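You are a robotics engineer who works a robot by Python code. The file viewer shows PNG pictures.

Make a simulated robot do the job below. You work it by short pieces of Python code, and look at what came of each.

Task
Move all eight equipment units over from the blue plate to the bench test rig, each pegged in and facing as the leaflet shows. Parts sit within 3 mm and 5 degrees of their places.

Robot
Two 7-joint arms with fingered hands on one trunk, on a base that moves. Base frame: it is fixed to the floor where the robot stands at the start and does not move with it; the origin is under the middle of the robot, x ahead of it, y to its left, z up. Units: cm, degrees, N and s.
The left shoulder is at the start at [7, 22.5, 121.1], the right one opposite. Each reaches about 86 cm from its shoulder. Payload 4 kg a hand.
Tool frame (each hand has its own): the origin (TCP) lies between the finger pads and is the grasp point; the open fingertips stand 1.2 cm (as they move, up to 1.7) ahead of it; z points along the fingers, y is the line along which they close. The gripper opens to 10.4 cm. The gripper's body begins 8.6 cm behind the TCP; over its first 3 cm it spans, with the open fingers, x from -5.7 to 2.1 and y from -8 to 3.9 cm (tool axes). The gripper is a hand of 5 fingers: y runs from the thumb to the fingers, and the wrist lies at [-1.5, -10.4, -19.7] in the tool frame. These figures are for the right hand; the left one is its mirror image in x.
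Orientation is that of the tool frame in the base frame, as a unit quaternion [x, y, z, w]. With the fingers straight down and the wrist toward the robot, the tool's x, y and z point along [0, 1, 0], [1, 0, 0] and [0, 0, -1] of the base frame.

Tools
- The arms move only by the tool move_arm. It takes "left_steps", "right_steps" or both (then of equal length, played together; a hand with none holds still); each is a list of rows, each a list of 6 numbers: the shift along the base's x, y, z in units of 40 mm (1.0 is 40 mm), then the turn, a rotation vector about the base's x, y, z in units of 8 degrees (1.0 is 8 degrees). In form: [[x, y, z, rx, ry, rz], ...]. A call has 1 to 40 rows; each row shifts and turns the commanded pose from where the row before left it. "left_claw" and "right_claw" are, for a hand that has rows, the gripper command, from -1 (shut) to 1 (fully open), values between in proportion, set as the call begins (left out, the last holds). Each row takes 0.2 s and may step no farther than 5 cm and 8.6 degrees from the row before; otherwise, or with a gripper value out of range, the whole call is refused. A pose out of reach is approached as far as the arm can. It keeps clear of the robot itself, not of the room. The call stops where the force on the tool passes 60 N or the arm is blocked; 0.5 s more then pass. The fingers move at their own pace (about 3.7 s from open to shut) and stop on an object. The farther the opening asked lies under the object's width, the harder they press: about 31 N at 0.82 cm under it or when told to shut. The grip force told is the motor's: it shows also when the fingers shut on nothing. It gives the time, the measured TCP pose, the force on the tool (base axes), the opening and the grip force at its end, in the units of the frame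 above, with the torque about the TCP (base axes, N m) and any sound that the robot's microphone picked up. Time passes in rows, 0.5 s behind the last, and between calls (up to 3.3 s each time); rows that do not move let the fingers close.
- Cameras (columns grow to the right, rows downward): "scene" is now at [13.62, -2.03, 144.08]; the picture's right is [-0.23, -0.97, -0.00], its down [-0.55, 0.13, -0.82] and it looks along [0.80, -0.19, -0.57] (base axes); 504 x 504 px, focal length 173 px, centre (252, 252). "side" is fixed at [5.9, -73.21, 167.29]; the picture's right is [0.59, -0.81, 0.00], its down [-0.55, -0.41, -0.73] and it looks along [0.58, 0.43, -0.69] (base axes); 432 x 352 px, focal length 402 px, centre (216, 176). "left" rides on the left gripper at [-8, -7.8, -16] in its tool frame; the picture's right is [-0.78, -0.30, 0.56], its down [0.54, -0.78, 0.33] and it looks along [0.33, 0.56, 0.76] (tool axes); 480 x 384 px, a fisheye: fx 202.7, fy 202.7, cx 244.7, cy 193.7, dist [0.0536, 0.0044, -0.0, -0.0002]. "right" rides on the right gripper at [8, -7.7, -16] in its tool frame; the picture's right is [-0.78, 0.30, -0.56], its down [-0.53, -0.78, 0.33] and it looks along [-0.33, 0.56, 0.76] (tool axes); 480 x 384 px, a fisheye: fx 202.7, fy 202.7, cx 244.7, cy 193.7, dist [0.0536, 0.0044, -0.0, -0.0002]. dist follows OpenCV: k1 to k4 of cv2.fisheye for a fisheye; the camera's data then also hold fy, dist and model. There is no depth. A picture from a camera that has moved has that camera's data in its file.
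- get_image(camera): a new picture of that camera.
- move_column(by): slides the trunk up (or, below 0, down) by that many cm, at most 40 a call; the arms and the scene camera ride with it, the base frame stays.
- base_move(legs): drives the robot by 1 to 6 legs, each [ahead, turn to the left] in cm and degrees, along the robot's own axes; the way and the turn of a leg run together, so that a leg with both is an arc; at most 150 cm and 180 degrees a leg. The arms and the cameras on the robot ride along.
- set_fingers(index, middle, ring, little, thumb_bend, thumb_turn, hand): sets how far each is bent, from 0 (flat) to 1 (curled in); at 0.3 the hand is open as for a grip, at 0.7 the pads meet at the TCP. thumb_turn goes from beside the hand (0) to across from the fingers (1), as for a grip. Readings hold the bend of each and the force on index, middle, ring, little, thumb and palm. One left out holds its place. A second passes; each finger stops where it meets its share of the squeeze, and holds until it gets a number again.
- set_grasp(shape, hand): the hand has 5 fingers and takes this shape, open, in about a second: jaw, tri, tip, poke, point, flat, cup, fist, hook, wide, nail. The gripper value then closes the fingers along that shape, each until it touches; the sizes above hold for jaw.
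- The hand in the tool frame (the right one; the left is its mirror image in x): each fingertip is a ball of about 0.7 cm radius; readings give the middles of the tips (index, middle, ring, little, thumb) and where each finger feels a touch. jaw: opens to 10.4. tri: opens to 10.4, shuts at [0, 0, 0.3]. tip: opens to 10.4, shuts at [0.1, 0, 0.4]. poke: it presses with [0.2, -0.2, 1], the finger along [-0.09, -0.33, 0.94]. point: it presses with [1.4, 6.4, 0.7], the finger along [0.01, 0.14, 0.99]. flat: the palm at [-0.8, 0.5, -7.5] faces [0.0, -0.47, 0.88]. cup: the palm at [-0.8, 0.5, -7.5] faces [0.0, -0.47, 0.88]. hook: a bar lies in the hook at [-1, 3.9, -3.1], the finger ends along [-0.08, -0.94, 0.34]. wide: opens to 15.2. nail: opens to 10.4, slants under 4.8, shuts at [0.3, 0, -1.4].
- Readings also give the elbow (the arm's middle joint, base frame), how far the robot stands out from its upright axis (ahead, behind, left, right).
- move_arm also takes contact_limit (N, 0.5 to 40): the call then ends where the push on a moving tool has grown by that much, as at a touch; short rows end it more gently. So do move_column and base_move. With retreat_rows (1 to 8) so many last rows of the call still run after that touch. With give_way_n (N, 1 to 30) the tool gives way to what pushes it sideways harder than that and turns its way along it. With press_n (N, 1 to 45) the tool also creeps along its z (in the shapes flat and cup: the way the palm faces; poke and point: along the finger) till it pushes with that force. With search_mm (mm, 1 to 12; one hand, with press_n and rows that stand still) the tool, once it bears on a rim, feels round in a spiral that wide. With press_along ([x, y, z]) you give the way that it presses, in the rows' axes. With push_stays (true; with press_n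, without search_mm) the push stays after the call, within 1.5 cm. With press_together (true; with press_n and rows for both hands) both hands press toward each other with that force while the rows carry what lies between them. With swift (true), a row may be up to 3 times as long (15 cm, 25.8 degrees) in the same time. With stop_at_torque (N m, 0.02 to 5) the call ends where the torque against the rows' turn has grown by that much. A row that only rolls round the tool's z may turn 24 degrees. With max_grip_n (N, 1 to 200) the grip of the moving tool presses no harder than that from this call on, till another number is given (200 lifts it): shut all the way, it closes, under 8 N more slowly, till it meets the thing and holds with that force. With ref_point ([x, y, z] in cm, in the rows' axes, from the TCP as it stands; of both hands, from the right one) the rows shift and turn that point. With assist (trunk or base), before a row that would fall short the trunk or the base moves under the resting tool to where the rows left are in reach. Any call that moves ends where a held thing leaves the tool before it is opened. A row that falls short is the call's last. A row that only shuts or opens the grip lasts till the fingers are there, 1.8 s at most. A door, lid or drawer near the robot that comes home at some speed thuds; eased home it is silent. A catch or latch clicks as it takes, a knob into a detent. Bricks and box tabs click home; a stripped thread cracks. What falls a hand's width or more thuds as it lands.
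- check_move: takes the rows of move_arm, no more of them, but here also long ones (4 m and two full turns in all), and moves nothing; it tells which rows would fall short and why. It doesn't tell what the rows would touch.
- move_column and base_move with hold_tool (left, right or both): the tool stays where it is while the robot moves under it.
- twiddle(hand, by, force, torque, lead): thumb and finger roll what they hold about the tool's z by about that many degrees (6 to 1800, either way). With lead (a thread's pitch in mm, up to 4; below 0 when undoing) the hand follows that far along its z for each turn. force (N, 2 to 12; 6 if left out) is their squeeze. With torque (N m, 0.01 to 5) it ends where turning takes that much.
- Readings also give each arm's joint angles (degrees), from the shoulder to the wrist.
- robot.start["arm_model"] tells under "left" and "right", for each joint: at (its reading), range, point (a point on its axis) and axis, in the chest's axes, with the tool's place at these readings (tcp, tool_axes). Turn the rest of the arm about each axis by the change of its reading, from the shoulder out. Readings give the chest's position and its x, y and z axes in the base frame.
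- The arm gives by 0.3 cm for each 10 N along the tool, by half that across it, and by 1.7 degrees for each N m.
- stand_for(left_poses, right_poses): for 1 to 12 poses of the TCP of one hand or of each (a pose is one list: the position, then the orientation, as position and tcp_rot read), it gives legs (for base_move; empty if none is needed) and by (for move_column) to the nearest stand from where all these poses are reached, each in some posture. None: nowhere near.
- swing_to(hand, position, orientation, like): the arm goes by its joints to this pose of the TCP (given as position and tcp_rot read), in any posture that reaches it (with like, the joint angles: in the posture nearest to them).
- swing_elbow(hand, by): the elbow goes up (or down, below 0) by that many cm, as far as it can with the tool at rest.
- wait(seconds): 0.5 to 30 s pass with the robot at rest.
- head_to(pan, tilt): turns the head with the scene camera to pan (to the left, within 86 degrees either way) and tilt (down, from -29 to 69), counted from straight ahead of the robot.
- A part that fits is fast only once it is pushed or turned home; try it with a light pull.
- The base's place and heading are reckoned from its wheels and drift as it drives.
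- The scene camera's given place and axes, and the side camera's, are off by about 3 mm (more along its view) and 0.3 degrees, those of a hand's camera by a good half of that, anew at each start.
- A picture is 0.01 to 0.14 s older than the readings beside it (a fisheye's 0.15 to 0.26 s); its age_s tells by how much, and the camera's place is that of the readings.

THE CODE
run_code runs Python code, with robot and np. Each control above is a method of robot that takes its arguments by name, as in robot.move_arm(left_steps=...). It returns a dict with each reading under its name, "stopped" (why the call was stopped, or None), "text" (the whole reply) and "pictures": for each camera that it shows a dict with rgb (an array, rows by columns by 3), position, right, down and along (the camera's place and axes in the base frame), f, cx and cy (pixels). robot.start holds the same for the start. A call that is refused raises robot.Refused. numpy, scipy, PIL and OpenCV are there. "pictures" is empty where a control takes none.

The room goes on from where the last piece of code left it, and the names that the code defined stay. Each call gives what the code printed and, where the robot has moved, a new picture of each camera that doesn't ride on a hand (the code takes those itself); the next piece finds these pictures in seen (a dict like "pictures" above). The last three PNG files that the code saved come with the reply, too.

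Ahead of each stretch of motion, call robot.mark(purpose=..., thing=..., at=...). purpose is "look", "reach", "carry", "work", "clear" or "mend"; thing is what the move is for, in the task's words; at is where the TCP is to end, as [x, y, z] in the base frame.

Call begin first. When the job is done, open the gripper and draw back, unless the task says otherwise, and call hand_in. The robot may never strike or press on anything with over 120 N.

Request:
begin()

```text
The code runs in /workdir/runs/start0.
clock: 0.0
left_position: [61.11, -0.04, 111.77]
left_tcp_rot: [0.707, 0.707, -0.001, -0.001]
left_wrist_force: [0.5, -0.2, -0.1]
left_moment: [-0.01, 0.0, 0.01]
left_gripper_width: 10.33
left_grip_force: 0.1
left_shape: jaw
left_bend: [0.3, 0.3, 0.3, 0.3, 0.3, 0.97]
left_finger forces: [0.0, 0.1, 0.0, 0.1, 0.0, 0.0]
left_fingertips: [[-0.63, 5.84, 0.34], [1.13, 5.91, 0.43], [2.72, 5.98, 0.07], [4.3, 5.75, -1.89], [0.0, -5.88, 0.23]]
left_joint angles: [78.5, 8.4, -54.8, 86.1, 38.6, -104.0, 55.1]
left_elbow: [39.41, 25.79, 115.65]
right_position: [46.26, -43.3, 106.12]
right_tcp_rot: [0.707, 0.708, 0.0, 0.0]
right_wrist_force: [0.5, -0.1, 0.3]
right_moment: [0.0, 0.0, 0.0]
right_gripper_width: 10.38
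right_grip_force: 0.1
right_shape: jaw
right_bend: [0.3, 0.3, 0.3, 0.3, 0.3, 0.97]
right_finger forces: [0.0, 0.1, 0.0, 0.1, 0.0, 0.0]
right_fingertips: [[0.59, 5.86, 0.3], [-1.1, 5.87, 0.44], [-2.81, 5.95, 0.0], [-4.34, 5.79, -1.88], [0.0, -5.9, 0.26]]
right_joint angles: [-6.4, 80.1, 22.4, 117.3, 73.3, -74.6, 24.0]
right_elbow: [8.39, -54.89, 115.76]
trunk travel left (down, up): [-70.6, 23.4]
robot x, y, heading: [0.03, -0.13, -0.3]
stands out: [68.7, 27.0, 33.1, 62.1]
chest position: [0.09, -0.13, 121.16]
chest axes: [[1.0, 0.0, -0.0002], [0.0, 1.0, 0.0002], [0.0002, -0.0002, 1.0]]
head pan, tilt: [-13.1, 34.6]
at 0 s; pictures: scene, side
```

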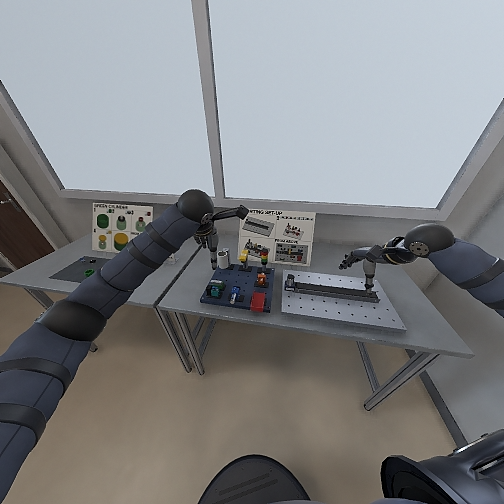

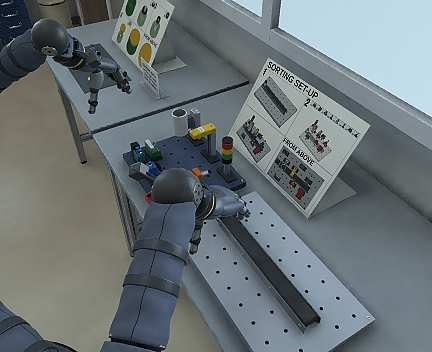

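```python
import numpy as np, cv2, json
from PIL import Image
print(robot.start.keys())
print(robot.start['arm_model'])
pics={}
for c in ['scene','side','left','right']:
    r=robot.get_image(camera=c)
    p=r['pictures'][c]
    pics[c]=p
    print(c,{k:v for k,v in p.items() if k!='rgb'})
def save(p,name,s=2,box=None):
    im=Image.fromarray(p['rgb'] if isinstance(p,dict) else p)
    if box: im=im.crop(box)
    im=im.resize((int(im.width*s),int(im.height*s)),Image.LANCZOS)
    im.save(name)
save(pics['left'],'l.png',2);save(pics['right'],'r.png',2);save(pics['side'],'s.png',3)
```

```text
dict_keys(['stopped', 'text', 'clock', 'left_position', 'left_tcp_rot', 'left_wrist_force', 'left_moment', 'left_gripper_width', 'left_grip_force', 'left_shape', 'left_bend', 'left_finger forces', 'left_fingertips', 'left_joint angles', 'left_elbow', 'right_position', 'right_tcp_rot', 'right_wrist_force', 'right_moment', 'right_gripper_width', 'right_grip_force', 'right_shape', 'right_bend', 'right_finger forces', 'right_fingertips', 'right_joint angles', 'right_elbow', 'trunk travel left (down, up)', 'robot x, y, heading', 'stands out', 'chest position', 'chest axes', 'head pan, tilt', 'pictures', 'arm_model'])
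{'left': {'at': [78.5, 8.43, -54.76, 86.08, 38.57, -104.0, 55.1], 'range': [[-66.0, 170.0], [-23.0, 147.0], [-147.0, 147.0], [2.0, 144.0], [-164.0, 164.0], [-115.0, 115.0], [-172.0, 172.0]], 'point': [[6.98, 15.52, 0.0], [6.98, 22.52, 0.0], [16.58, 23.97, -1.95], [39.43, 25.75, -5.42], [44.29, 18.25, -0.66], [50.58, 1.48, 10.45], [53.88, 1.48, 6.06]], 'axis': [[0.0, -1.0, 0.0002], [0.1992, 0.0002, 0.9799], [-0.9694, -0.1466, 0.1971], [-0.0798, -0.5709, -0.8171], [-0.2981, 0.7959, -0.527], [-0.6555, -0.572, -0.4931], [-0.6012, -0.0001, 0.7991]], 'slides': [False, False, False, False, False, False, False], 'tcp': [61.0, -0.02, -9.28], 'tool_axes': [[0.0001, 1.0, 0.0001], [1.0, -0.0001, -0.0008], [-0.0008, 0.0001, -1.0]]}, 'right': {'at': [-6.45, 80.08, 22.39, 117.3, 73.29, -74.59, 24.03], 'range': [[-66.0, 170.0], [-23.0, 147.0], [-147.0, 147.0], [2.0, 144.0], [-164.0, 164.0], [-115.0, 115.0], [-172.0, 172.0]], 'point': [[6.98, -15.48, 0.01], [6.98, -22.48, 0.01], [6.79, -32.23, -1.68], [8.26, -55.12, -5.09], [17.67, -53.02, -2.0], [35.85, -44.73, 4.7], [39.16, -44.72, 0.31]], 'axis': [[0.0, -1.0, 0.0002], [-0.9937, 0.0, 0.1122], [-0.0193, -0.9851, -0.171], [-0.2764, -0.1591, 0.9478], [0.8627, 0.3936, 0.3176], [0.3262, -0.9129, 0.2453], [0.6019, 0.0004, -0.7986]], 'slides': [False, False, False, False, False, False, False], 'tcp': [46.3, -43.22, -15.02], 'tool_axes': [[-0.001, 1.0, -0.0002], [1.0, 0.001, 0.0001], [0.0001, -0.0002, -1.0]]}}
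scene {'position': array([ 13.62,  -2.03, 144.08]), 'right': array([-2.269e-01, -9.739e-01, -1.000e-04]), 'down': array([-0.5537,  0.1291, -0.8227]), 'along': array([ 0.8012, -0.1866, -0.5685]), 'f': 172.7, 'cx': 252.0, 'cy': 252.0, 'age_s': 0.04}
side {'position': array([  5.9 , -73.21, 167.29]), 'right': array([ 0.5927, -0.8054,  0.    ]), 'down': array([-0.5541, -0.4077, -0.7258]), 'along': array([ 0.5846,  0.4302, -0.6879]), 'f': 402.0, 'cx': 216.0, 'cy': 176.0, 'age_s': 0.042}
left {'position': array([ 53.37,  -8.  , 127.75]), 'right': array([-0.2969, -0.776 , -0.5565]), 'down': array([-0.7773,  0.5349, -0.3312]), 'along': array([ 0.5547,  0.3342, -0.762 ]), 'f': 202.7, 'cx': 244.7, 'cy': 193.7, 'fy': 202.7, 'dist': array([ 0.0536,  0.0044, -0.    , -0.0002]), 'model': 'fisheye', 'age_s': 0.245}
right {'position': array([ 38.52, -35.24, 121.81]), 'right': array([ 0.2968, -0.7762,  0.5564]), 'down': array([-0.7766, -0.5352, -0.3324]), 'along': array([ 0.5558, -0.3334, -0.7615]), 'f': 202.7, 'cx': 244.7, 'cy': 193.7, 'fy': 202.7, 'dist': array([ 0.0536,  0.0044, -0.    , -0.0002]), 'model': 'fisheye', 'age_s': 0.211}
at 0 s; pictures: l.png, r.png, s.png
```

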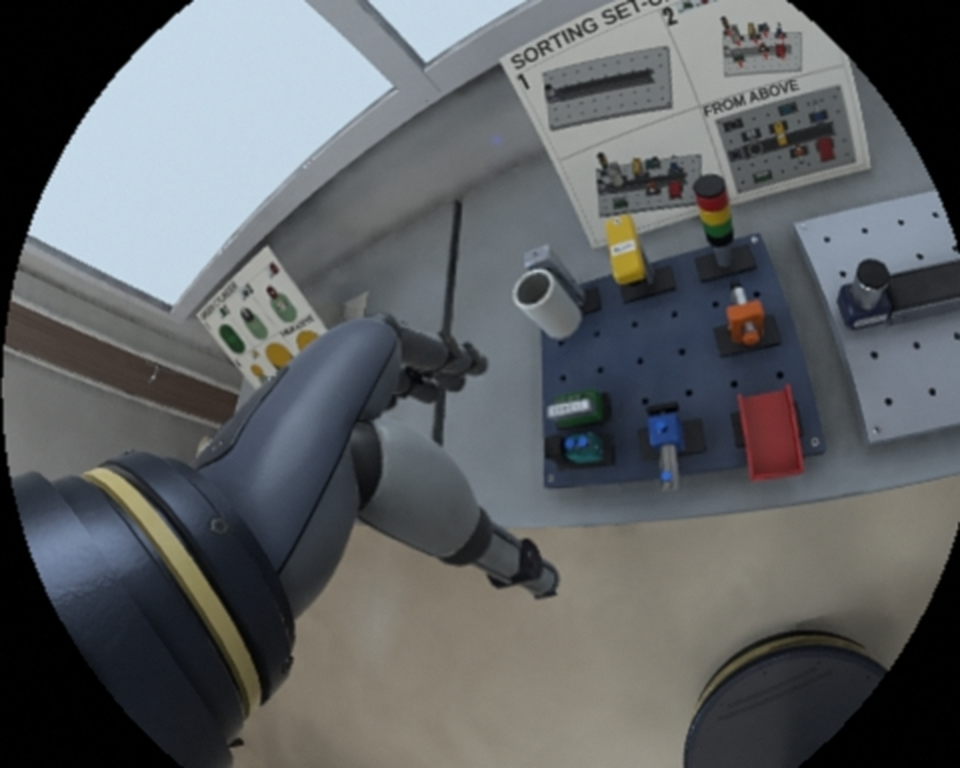

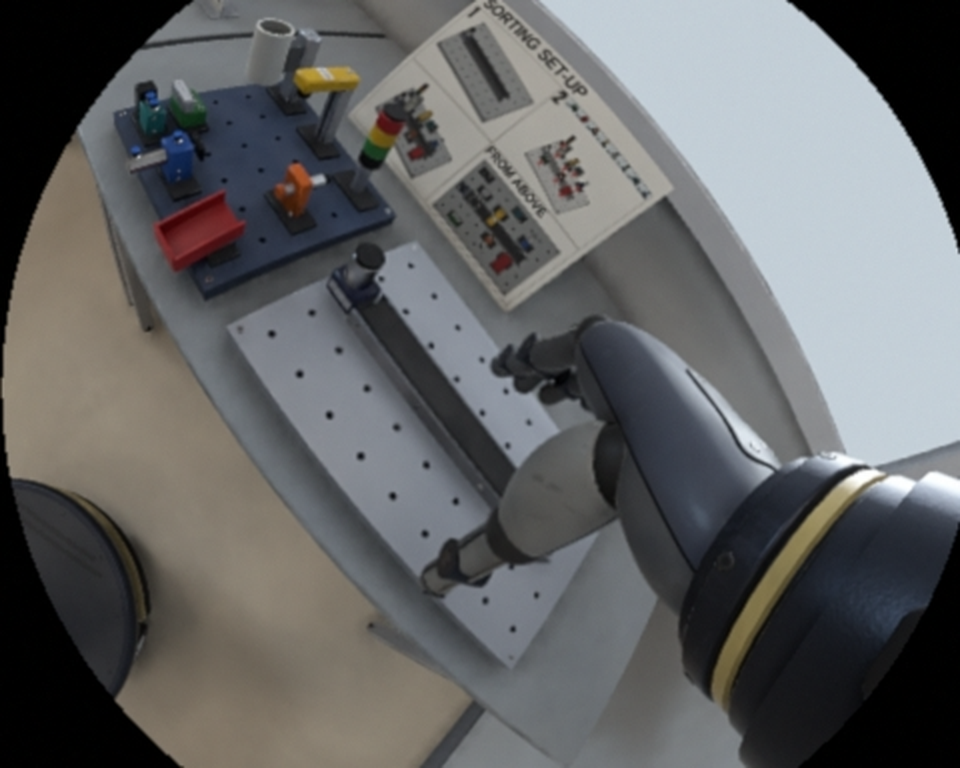

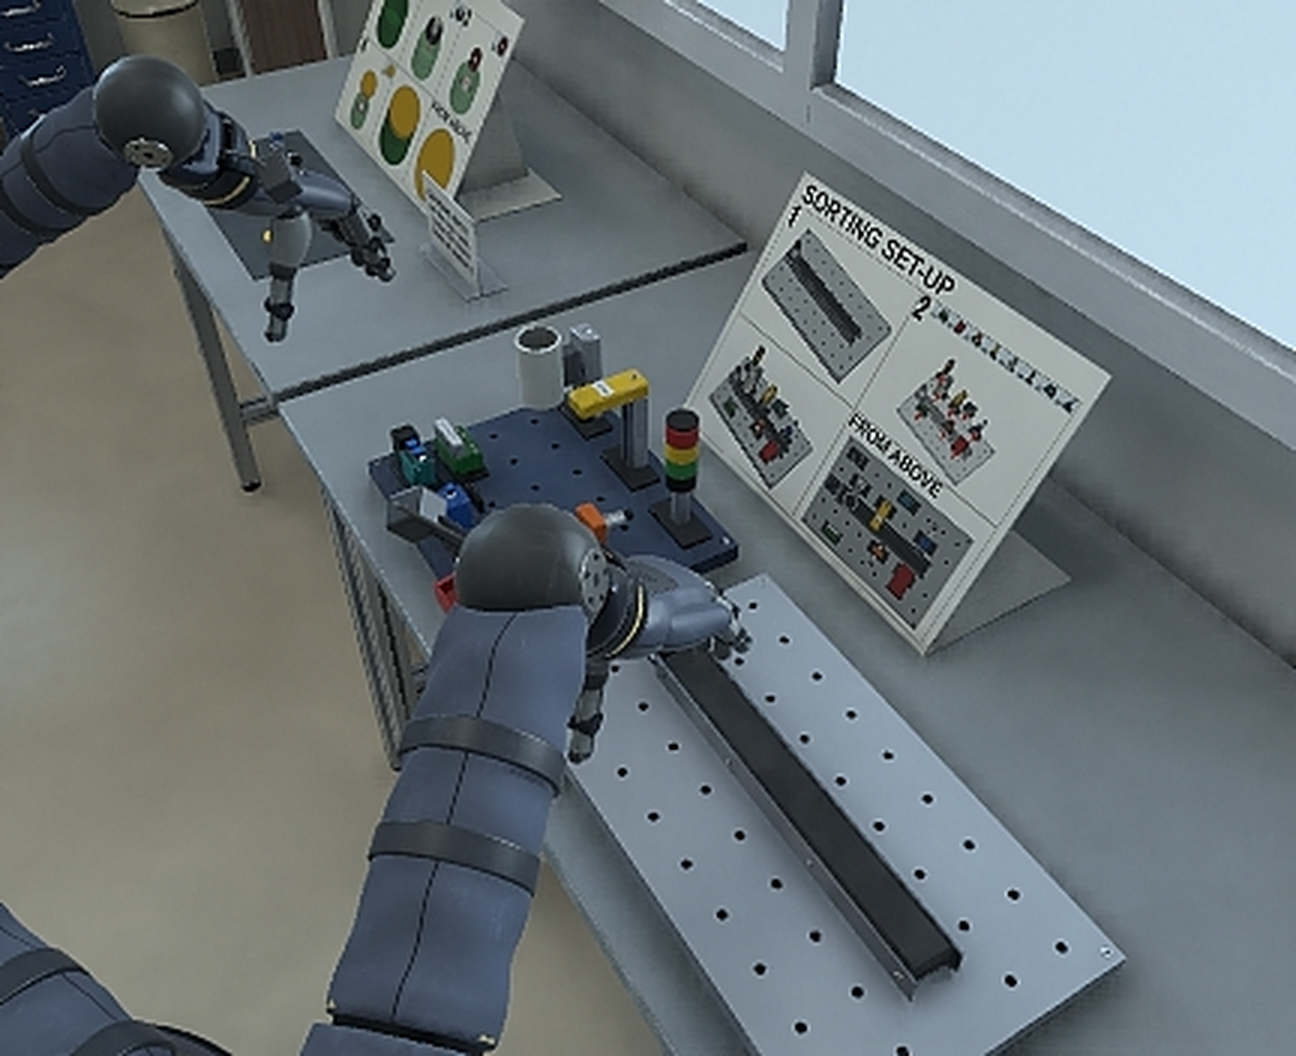

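```python
save(pics['scene'],'a.png',5,(185,195,420,340))
save(pics['left'],'b.png',5,(240,0,460,130))
save(pics['left'],'c.png',6,(245,80,425,260))
```

```text
at 0 s; pictures: a.png, b.png, c.png
```

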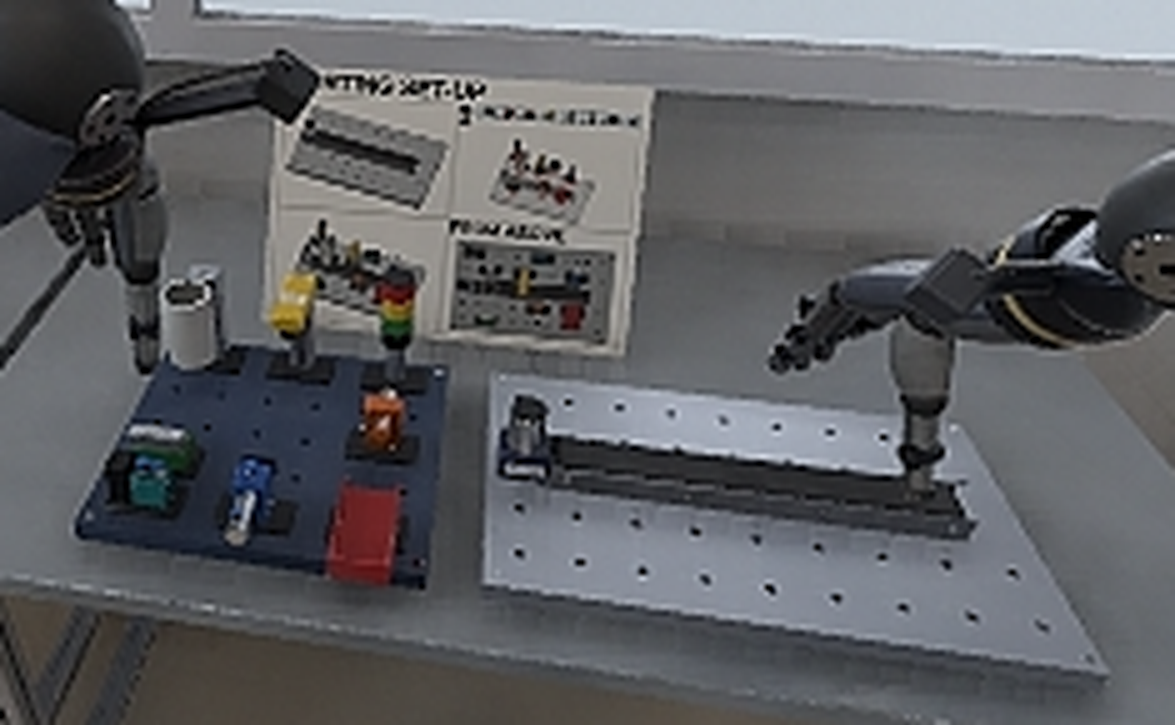

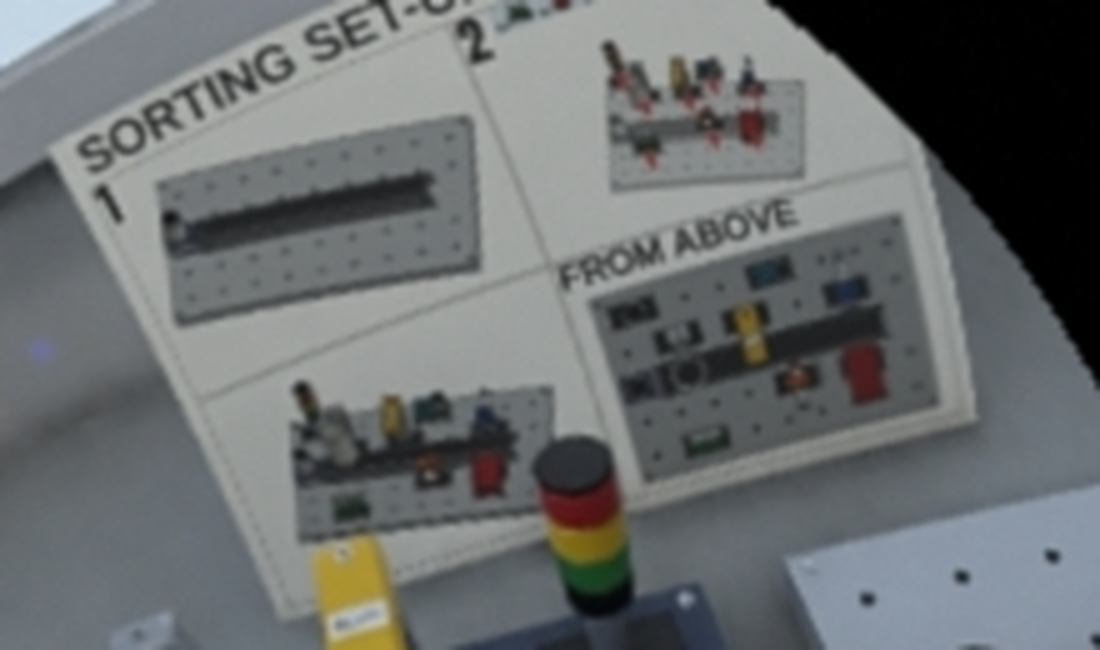

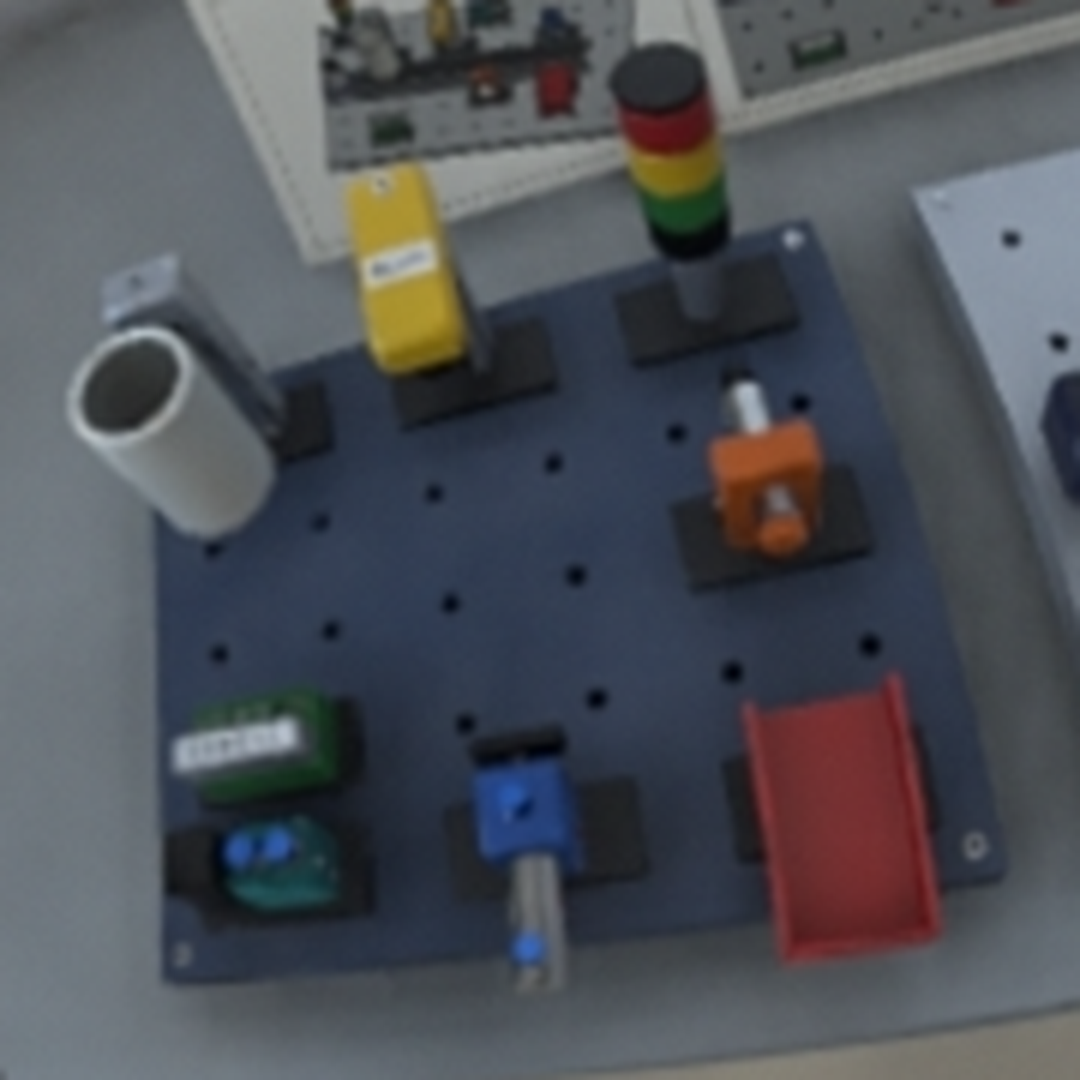

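```python
from scipy.spatial.transform import Rotation as R
from scipy.optimize import least_squares
def Rc(p): return np.array([p['right'],p['down'],p['along']]).T
def proj(p,X):
    X=np.asarray(X,float); q=(X-p['position'])@Rc(p)
    if p.get('model')=='fisheye':
        r=np.hypot(q[...,0],q[...,1]); th=np.arctan2(r,q[...,2]); k=p['dist']
        td=th*(1+k[0]*th**2+k[1]*th**4+k[2]*th**6+k[3]*th**8); s=td/np.maximum(r,1e-9)
        return np.stack([p['cx']+p['f']*q[...,0]*s,p['cy']+p['fy']*q[...,1]*s],-1)
    return np.stack([p['cx']+p['f']*q[...,0]/q[...,2],p['cy']+p['f']*q[...,1]/q[...,2]],-1)
def ray(p,u,v):
    x=(u-p['cx'])/p['f']; y=(v-p['cy'])/p['f']
    if p.get('model')=='fisheye':
        td=np.hypot(x,y); th=td;k=p['dist']
        for _ in range(20): th=td/(1+k[0]*th**2+k[1]*th**4+k[2]*th**6+k[3]*th**8)
        d=np.array([x/td*np.sin(th),y/td*np.sin(th),np.cos(th)])
    else: d=np.array([x,y,1.]);d/=np.linalg.norm(d)
    d=Rc(p)@d
    return d/np.linalg.norm(d)
def onz(p,u,v,z):
    d=ray(p,u,v); return p['position']+d*(z-p['position'][2])/d[2]
def tri(obs):
    A=np.zeros((3,3));b=np.zeros(3)
    for p,u,v in obs:
        d=ray(p,u,v);M=np.eye(3)-np.outer(d,d);A+=M;b+=M@p['position']
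    X=np.linalg.solve(A,b)
    return X.round(2),[ (proj(p,X)-[u,v]).round(1).tolist() for p,u,v in obs]
def grab(c,n=6):
    ims=[]
    for i in range(n):
        p=robot.get_image(camera=c)['pictures'][c]; ims.append(p['rgb'].astype(float))
    p=dict(p);p['rgb']=np.clip(np.mean(ims,0)+.5,0,255).astype(np.uint8); p['std']=np.std(ims,0).mean(); return p
P0={c:grab(c,8) for c in ['scene','side','left','right']}
print({c:P0[c]['std'] for c in P0})
L,Rr,S,Sd=P0['left'],P0['right'],P0['scene'],P0['side']
def f2(u,v,s,o=(0,0)): return (u/s+o[0]-.5,v/s+o[1]-.5)
print('rig far-left',tri([(L,*f2(915,190,6,(245,80))),(Rr,*f2(416,243,2)),(S,*f2(492,373,5,(185,195))),(Sd,*f2(763,574,3))]))
print('rig near-left',tri([(L,*f2(870,442,2)),(Rr,*f2(227,326,2)),(S,*f2(483,583,5,(185,195)))]))
print('rig near-right',tri([(Rr,*f2(511,667,2)),(S,*f2(1108,673,5,(185,195)))]))
print('rig far-right',tri([(Sd,*f2(1125,958,3)),(S,*f2(960,425,5,(185,195)))]))
print('blue far-right screw',tri([(L,*f2(794,238,6,(245,80))),(Rr,*f2(387,211,2)),(S,*f2(440,373,5,(185,195))),(Sd,*f2(726,541,3))]))
print('blue near-right screw',tri([(L,*f2(975,846,6,(245,80))),(Rr,*f2(208,281,2))]))
print('blue near-left screw',tri([(L,*f2(183,954,6,(245,80))),(Rr,*f2(122,114,2))]))
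print('leaf TL',tri([(L,*f2(500,58,2)),(Sd,*f2(805,172,3))]))
print('leaf TR',tri([(Rr,*f2(673,188,2)),(Sd,*f2(1111,377,3)),(S,*f2(655,88,5,(185,195)))]))
print('leaf BR',tri([(Rr,*f2(508,311,2)),(Sd,*f2(923,655,3)),(L,*f2(871,169,2))]))
print('tower top',tri([(Rr,*f2(395,110,2)),(Sd,*f2(682,418,3)),(L,*f2(709,186,2))]))
print('tube top',tri([(Rr,*f2(274,27,2)),(Sd,*f2(538,340,3)),(L,*f2(532,287,2))]))
print(robot.get_image(camera='scene')['text'])
```

```text
{'scene': np.float64(0.6892236482815659), 'side': np.float64(0.6942720820944451), 'left': np.float64(5.118234046235673), 'right': np.float64(3.785347539647168)}
rig far-left (array([ 78.64, -34.04,  84.26]), [[1.7, 2.5], [-0.7, -1.2], [-0.1, -0.1], [2.1, -1.1]])
rig near-left (array([ 54.57, -23.8 ,  83.65]), [[0.0, 0.4], [0.1, 0.6], [-0.2, -0.3]])
rig near-right (array([ 36.72, -67.16,  82.72]), [[0.8, 0.7], [-0.8, 0.1]])
rig far-right (array([ 60.41, -76.03,  84.42]), [[0.1, -0.3], [0.1, 0.1]])
blue far-right screw (array([ 80.11, -28.57,  84.33]), [[1.5, 2.3], [-0.4, -0.3], [-0.3, -0.4], [1.5, -0.8]])
blue near-right screw (array([ 57.64, -19.01,  83.61]), [[0.0, 0.8], [0.7, -0.3]])
blue near-left screw (array([69.46,  8.34, 83.12]), [[-0.0, 0.4], [0.4, -0.1]])
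leaf TL (array([108.6 , -17.52, 108.85]), [[1.2, 0.8], [0.0, -1.2]])
leaf TR (array([ 93.25, -55.97, 108.28]), [[0.8, 0.2], [-0.1, -0.3], [-0.3, 0.3]])
leaf BR (array([ 80.18, -50.44,  82.45]), [[-1.0, 0.3], [1.4, -1.7], [0.9, 1.0]])
tower top (array([ 79.54, -23.31,  97.76]), [[-0.8, -0.9], [1.5, -1.1], [1.5, 2.1]])
tube top (array([82.93, -3.04, 96.52]), [[-0.4, -1.0], [1.9, -1.5], [1.8, 3.3]])
taken
at 0 s; pictures: none, as the robot has not moved
```

```python
import time
t=time.time()
P0['left']=grab('left',30);P0['right']=grab('right',30);print(time.time()-t)
L,Rr=P0['left'],P0['right']
def rect(p,O,U,V,w,h,s):
    xs,ys=np.meshgrid((np.arange(int(w*s))+.5)/s,(np.arange(int(h*s))+.5)/s)
    X=np.asarray(O)+xs[...,None]*np.asarray(U)+ys[...,None]*np.asarray(V)
    uv=proj(p,X).astype(np.float32)
    return cv2.remap(p['rgb'],uv[...,0],uv[...,1],cv2.INTER_LANCZOS4)
def sharp(im,sig,a=1.0):
    f=im.astype(np.float32);return np.clip(f+a*(f-cv2.GaussianBlur(f,(0,0),sig)),0,255).astype(np.uint8)
def gam(im,g=0.7): return (255*(im/255.)**g).astype(np.uint8)
TL=np.array([108.6,-17.52,108.6]);TR=np.array([93.25,-55.97,108.6]);BR=np.array([80.18,-50.44,82.45])
U=(TR-TL)/np.linalg.norm(TR-TL);V=(BR-TR)/np.linalg.norm(BR-TR)
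ims=[rect(p,TL+U*19+V*14,U,V,24,17,30) for p in (L,Rr,Sd,S)]
Image.fromarray(np.vstack([np.hstack([gam(sharp(i,8,1.2)) for i in ims[:2]]),np.hstack([gam(i) for i in ims[2:]])])).save('a.png')
save(gam(sharp(Rr['rgb'],1.2)),'b.png',7,(45,0,215,160))
save(gam(Sd['rgb']),'c.png',8,(115,100,255,215))
```

```text
18.413194179534912
at 0 s; pictures: a.png, b.png, c.png
```

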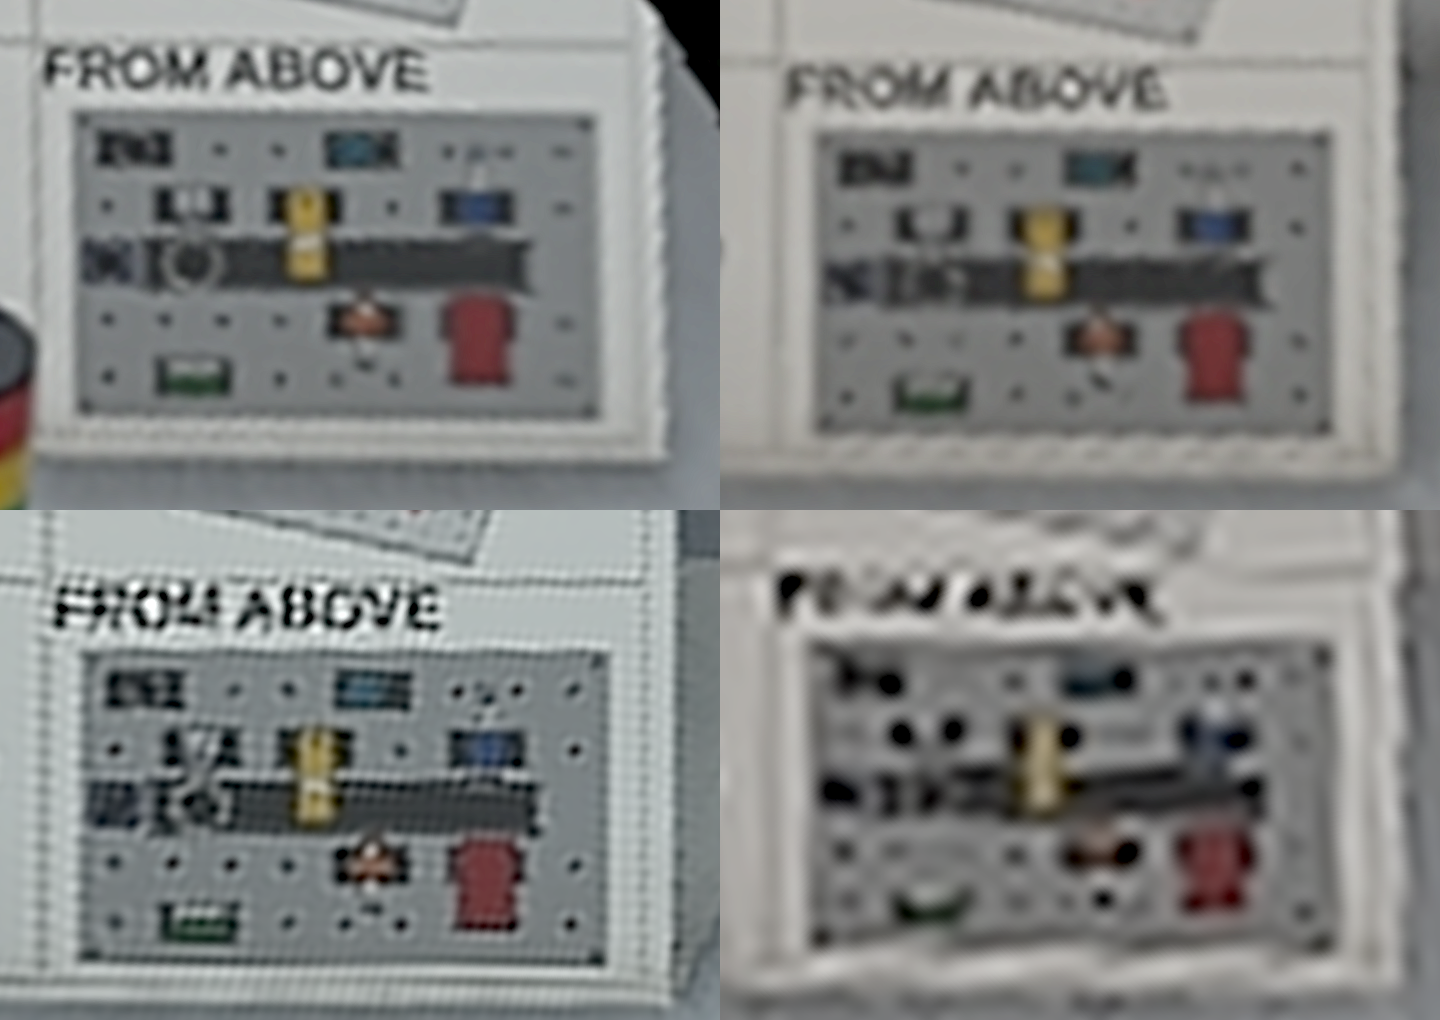

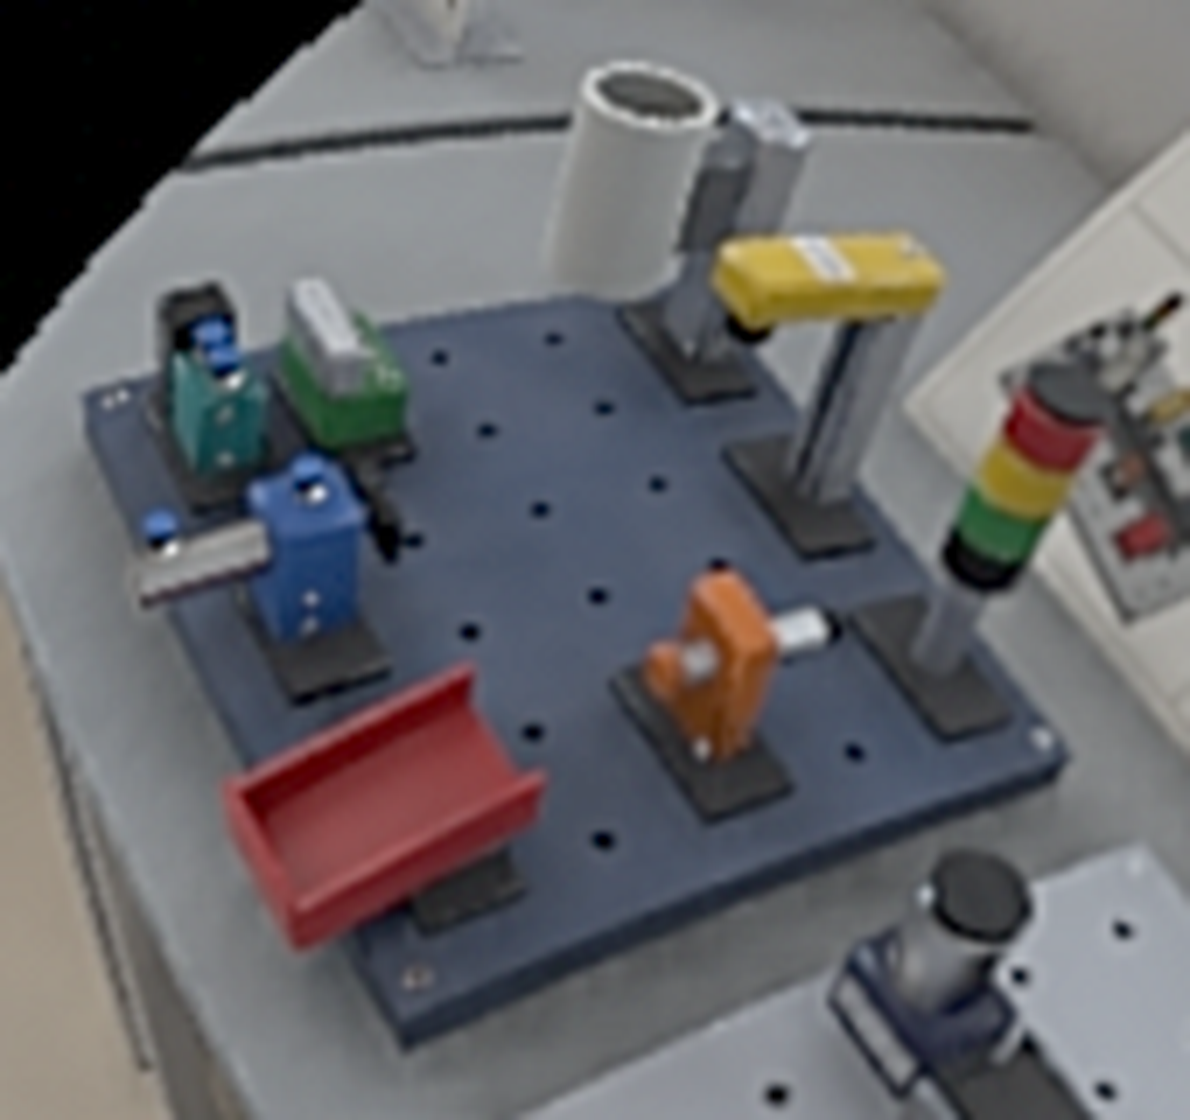

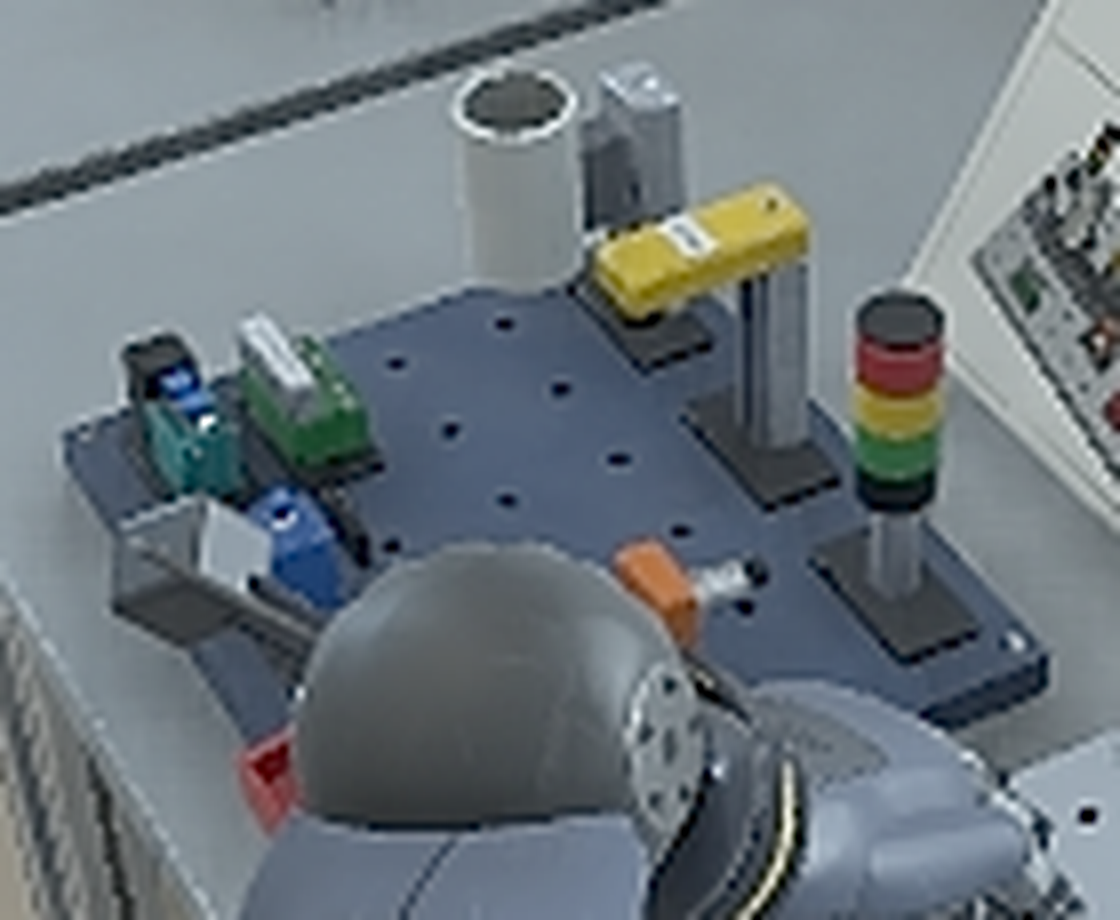

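```python
def gridpt(g,r,c,dz=0):
    # g: x,y,z,yaw(deg),pitch ; r rows toward the robot, c columns to the right
    a=np.radians(g[3]);u=np.array([np.cos(a),np.sin(a),0]);w=np.array([-np.sin(a),np.cos(a),0])
    return np.array(g[:3])-u*r*g[4]-w*c*g[4]+[0,0,dz]
print(onz(L,*f2(1011,238,6,(245,80)),83.6),onz(L,*f2(888,402,2),83.6),onz(Rr,*f2(271,333,2),83.6),onz(Rr,*f2(513,629,2),83.6),onz(Rr,*f2(411,265,2),83.6))
print([onz(L,*f2(u,v,6,(245,80)),83.6).round(2) for u,v in [(212,548),(800,402),(870,645),(219,654),(465,722)]])
```

```text
[ 75.5446271  -35.98326217  83.6       ] [ 56.74717776 -27.93395608  83.6       ] [ 56.71424456 -27.63906894  83.6       ] [ 41.02340839 -64.89783374  83.6       ] [ 75.303472   -35.56035155  83.6       ]
[array([85.14, -0.64, 83.6 ]), array([ 75.06, -24.15,  83.6 ]), array([ 65.62, -20.17,  83.6 ]), array([80.31,  1.31, 83.6 ]), array([71.68, -6.11, 83.6 ])]
at 0 s; pictures: none, as the robot has not moved
```

```python
def blob(p,uv,rad=4,srch=4):
    g=p['rgb'].astype(np.float32).mean(2);H,W=g.shape
    u,v=int(round(uv[0])),int(round(uv[1]));m=srch+rad+3
    if u<m or v<m or u>=W-m or v>=H-m: return None
    sub=cv2.GaussianBlur(g[v-m:v+m+1,u-m:u+m+1],(0,0),max(1,rad/4))[m-srch:m+srch+1,m-srch:m+srch+1]
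    j,i=np.unravel_index(sub.argmin(),sub.shape);u+=i-srch;v+=j-srch
    k=rad+2;pa=g[v-k:v+k+1,u-k:u+k+1];yy,xx=np.mgrid[-k:k+1,-k:k+1];rr=np.hypot(xx,yy)
    ring=pa[(rr>rad)&(rr<=rad+1.5)];bg=np.median(ring)
    if ring.std()>0.07*bg+1 or pa[k,k]>0.7*bg: return None
    wt=np.clip(bg*0.92-pa,0,None)*(rr<=rad)
    return np.array([u+(wt*xx).sum()/wt.sum(),v+(wt*yy).sum()/wt.sum()])
gR=[75.2,-35.6,83.6,-22.8,5.0]; gB=[89.6,-2.8,83.6,-22.8,5.0]
def detect(p,g,rows,cols,srch=4):
    out=[]
    for r in rows:
        for c in cols:
            X=gridpt(g,r,c);d=np.linalg.norm(X-p['position'])
            if (X-p['position'])@p['along']<0.2*d: continue
            rad=int(np.ceil(0.45*p['f']/d*1.2+2))
            b=blob(p,proj(p,X),rad,srch)
            if b is not None: out.append((r,c,b))
    return out
D={}
for c,p in P0.items():
    D[c]=(detect(p,gR,range(5),range(9),3),detect(p,gB,range(5),range(6),3))
    print(c,len(D[c][0]),len(D[c][1]))
    for g,d,n in ((gR,D[c][0],'rig'),(gB,D[c][1],'blue')):
        if len(d)<3: continue
        f=lambda x:np.concatenate([proj(p,gridpt([*x,5.0],r,cc))-b for r,cc,b in d])
        s=least_squares(f,g[:4],loss='soft_l1',f_scale=.3);print('  ',n,s.x.round(2),np.sqrt(np.mean(s.fun**2)).round(2),np.median(abs(s.fun)).round(2))
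```

```text
scene 15 1
   rig [ 74.38 -35.47  84.27 -23.06] 0.08 0.04
side 19 1
   rig [ 74.2  -35.09  83.84 -22.75] 0.05 0.04
left 8 10
   rig [ 75.09 -35.45  84.38 -22.97] 0.05 0.04
   blue [ 88.94  -2.78  84.47 -23.01] 0.07 0.04
right 15 10
   rig [ 74.97 -35.61  83.87 -22.9 ] 0.1 0.05
   blue [ 88.87  -2.9   83.68 -22.92] 0.18 0.06
at 0 s; pictures: none, as the robot has not moved
```

```python
def Tmat(x,y,z,yaw):
    T=np.eye(4);T[:3,:3]=R.from_euler('z',yaw,degrees=True).as_matrix();T[:3,3]=[x,y,z];return T
TT=Tmat(74.8,-35.45,84.05,-22.9)
def camT(p,T):
    q=dict(p);Ri=T[:3,:3].T
    q['position']=Ri@(p['position']-T[:3,3])
    for k in('right','down','along'):q[k]=Ri@p[k]
    return q
def adj(p,x):
    q=dict(p);M=R.from_rotvec(np.radians(x[3:6])).as_matrix()
    q['position']=p['position']+x[:3]
    for k in('right','down','along'):q[k]=M@p[k]
    return q
HOLES=[np.array([-5.*r,-5.*c,0]) for r in range(5) for c in range(9)]+[np.array([-5.*r,35.5-5*c,0]) for r in range(5) for c in range(6)]
def det(q,srch=4):
    out=[]
    for X in HOLES:
        d=np.linalg.norm(X-q['position'])
        if (X-q['position'])@q['along']<0.3*d: continue
        rad=int(np.ceil(0.45*q['f']/d*1.2+2))
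        b=blob(q,proj(q,X),rad,srch)
        if b is not None: out.append((X,b))
    return out
def register(p,T,srch=4,verbose=True):
    q0=camT(p,T);q=q0
    for it in range(2):
        d=det(q,srch if it==0 else 2);X=np.array([a for a,b in d]);B=np.array([b for a,b in d])
        if it: 
            ok=np.linalg.norm(proj(q,X)-B,axis=1)<1.0;X=X[ok];B=B[ok]
        f=lambda x:np.r_[(proj(adj(q0,x),X)-B).ravel()/0.1,x[:3]/.5,x[3:]/.5]
        s=least_squares(f,np.zeros(6),loss='soft_l1',f_scale=2);q=adj(q0,s.x)
    q['X']=X;q['B']=B
    if verbose: print(len(X),s.x.round(2),(np.sqrt(np.mean(s.fun[:-6]**2))*.1).round(3))
    return q
Q0={c:register(p,TT) for c,p in P0.items()}
def gridimg(p,box,s,g=0.65,step=5,sh=1.0):
    im=gam(sharp(p['rgb'],1.2,sh) if sh else p['rgb'],g)
    x0,y0,x1,y1=box
    im=cv2.resize(im[y0:y1,x0:x1],None,fx=s,fy=s,interpolation=cv2.INTER_LANCZOS4)
    return im
Image.fromarray(gridimg(Q0['left'],(265,185,415,255),9)).save('a.png')
Image.fromarray(gridimg(Q0['left'],(250,80,400,185),9)).save('b.png')
Image.fromarray(gridimg(Q0['right'],(55,35,175,140),11)).save('c.png')
```

```text
15 [ 0.1  -0.13 -0.35  0.11 -0.23  0.18] 0.073
28 [ 0.24 -0.02 -0.02  0.06 -0.2  -0.18] 0.061
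18 [-0.23 -0.01 -0.34 -0.17  0.09  0.06] 0.058
25 [-0.25 -0.05  0.19  0.16 -0.04  0.05] 0.146
at 0 s; pictures: a.png, b.png, c.png
```

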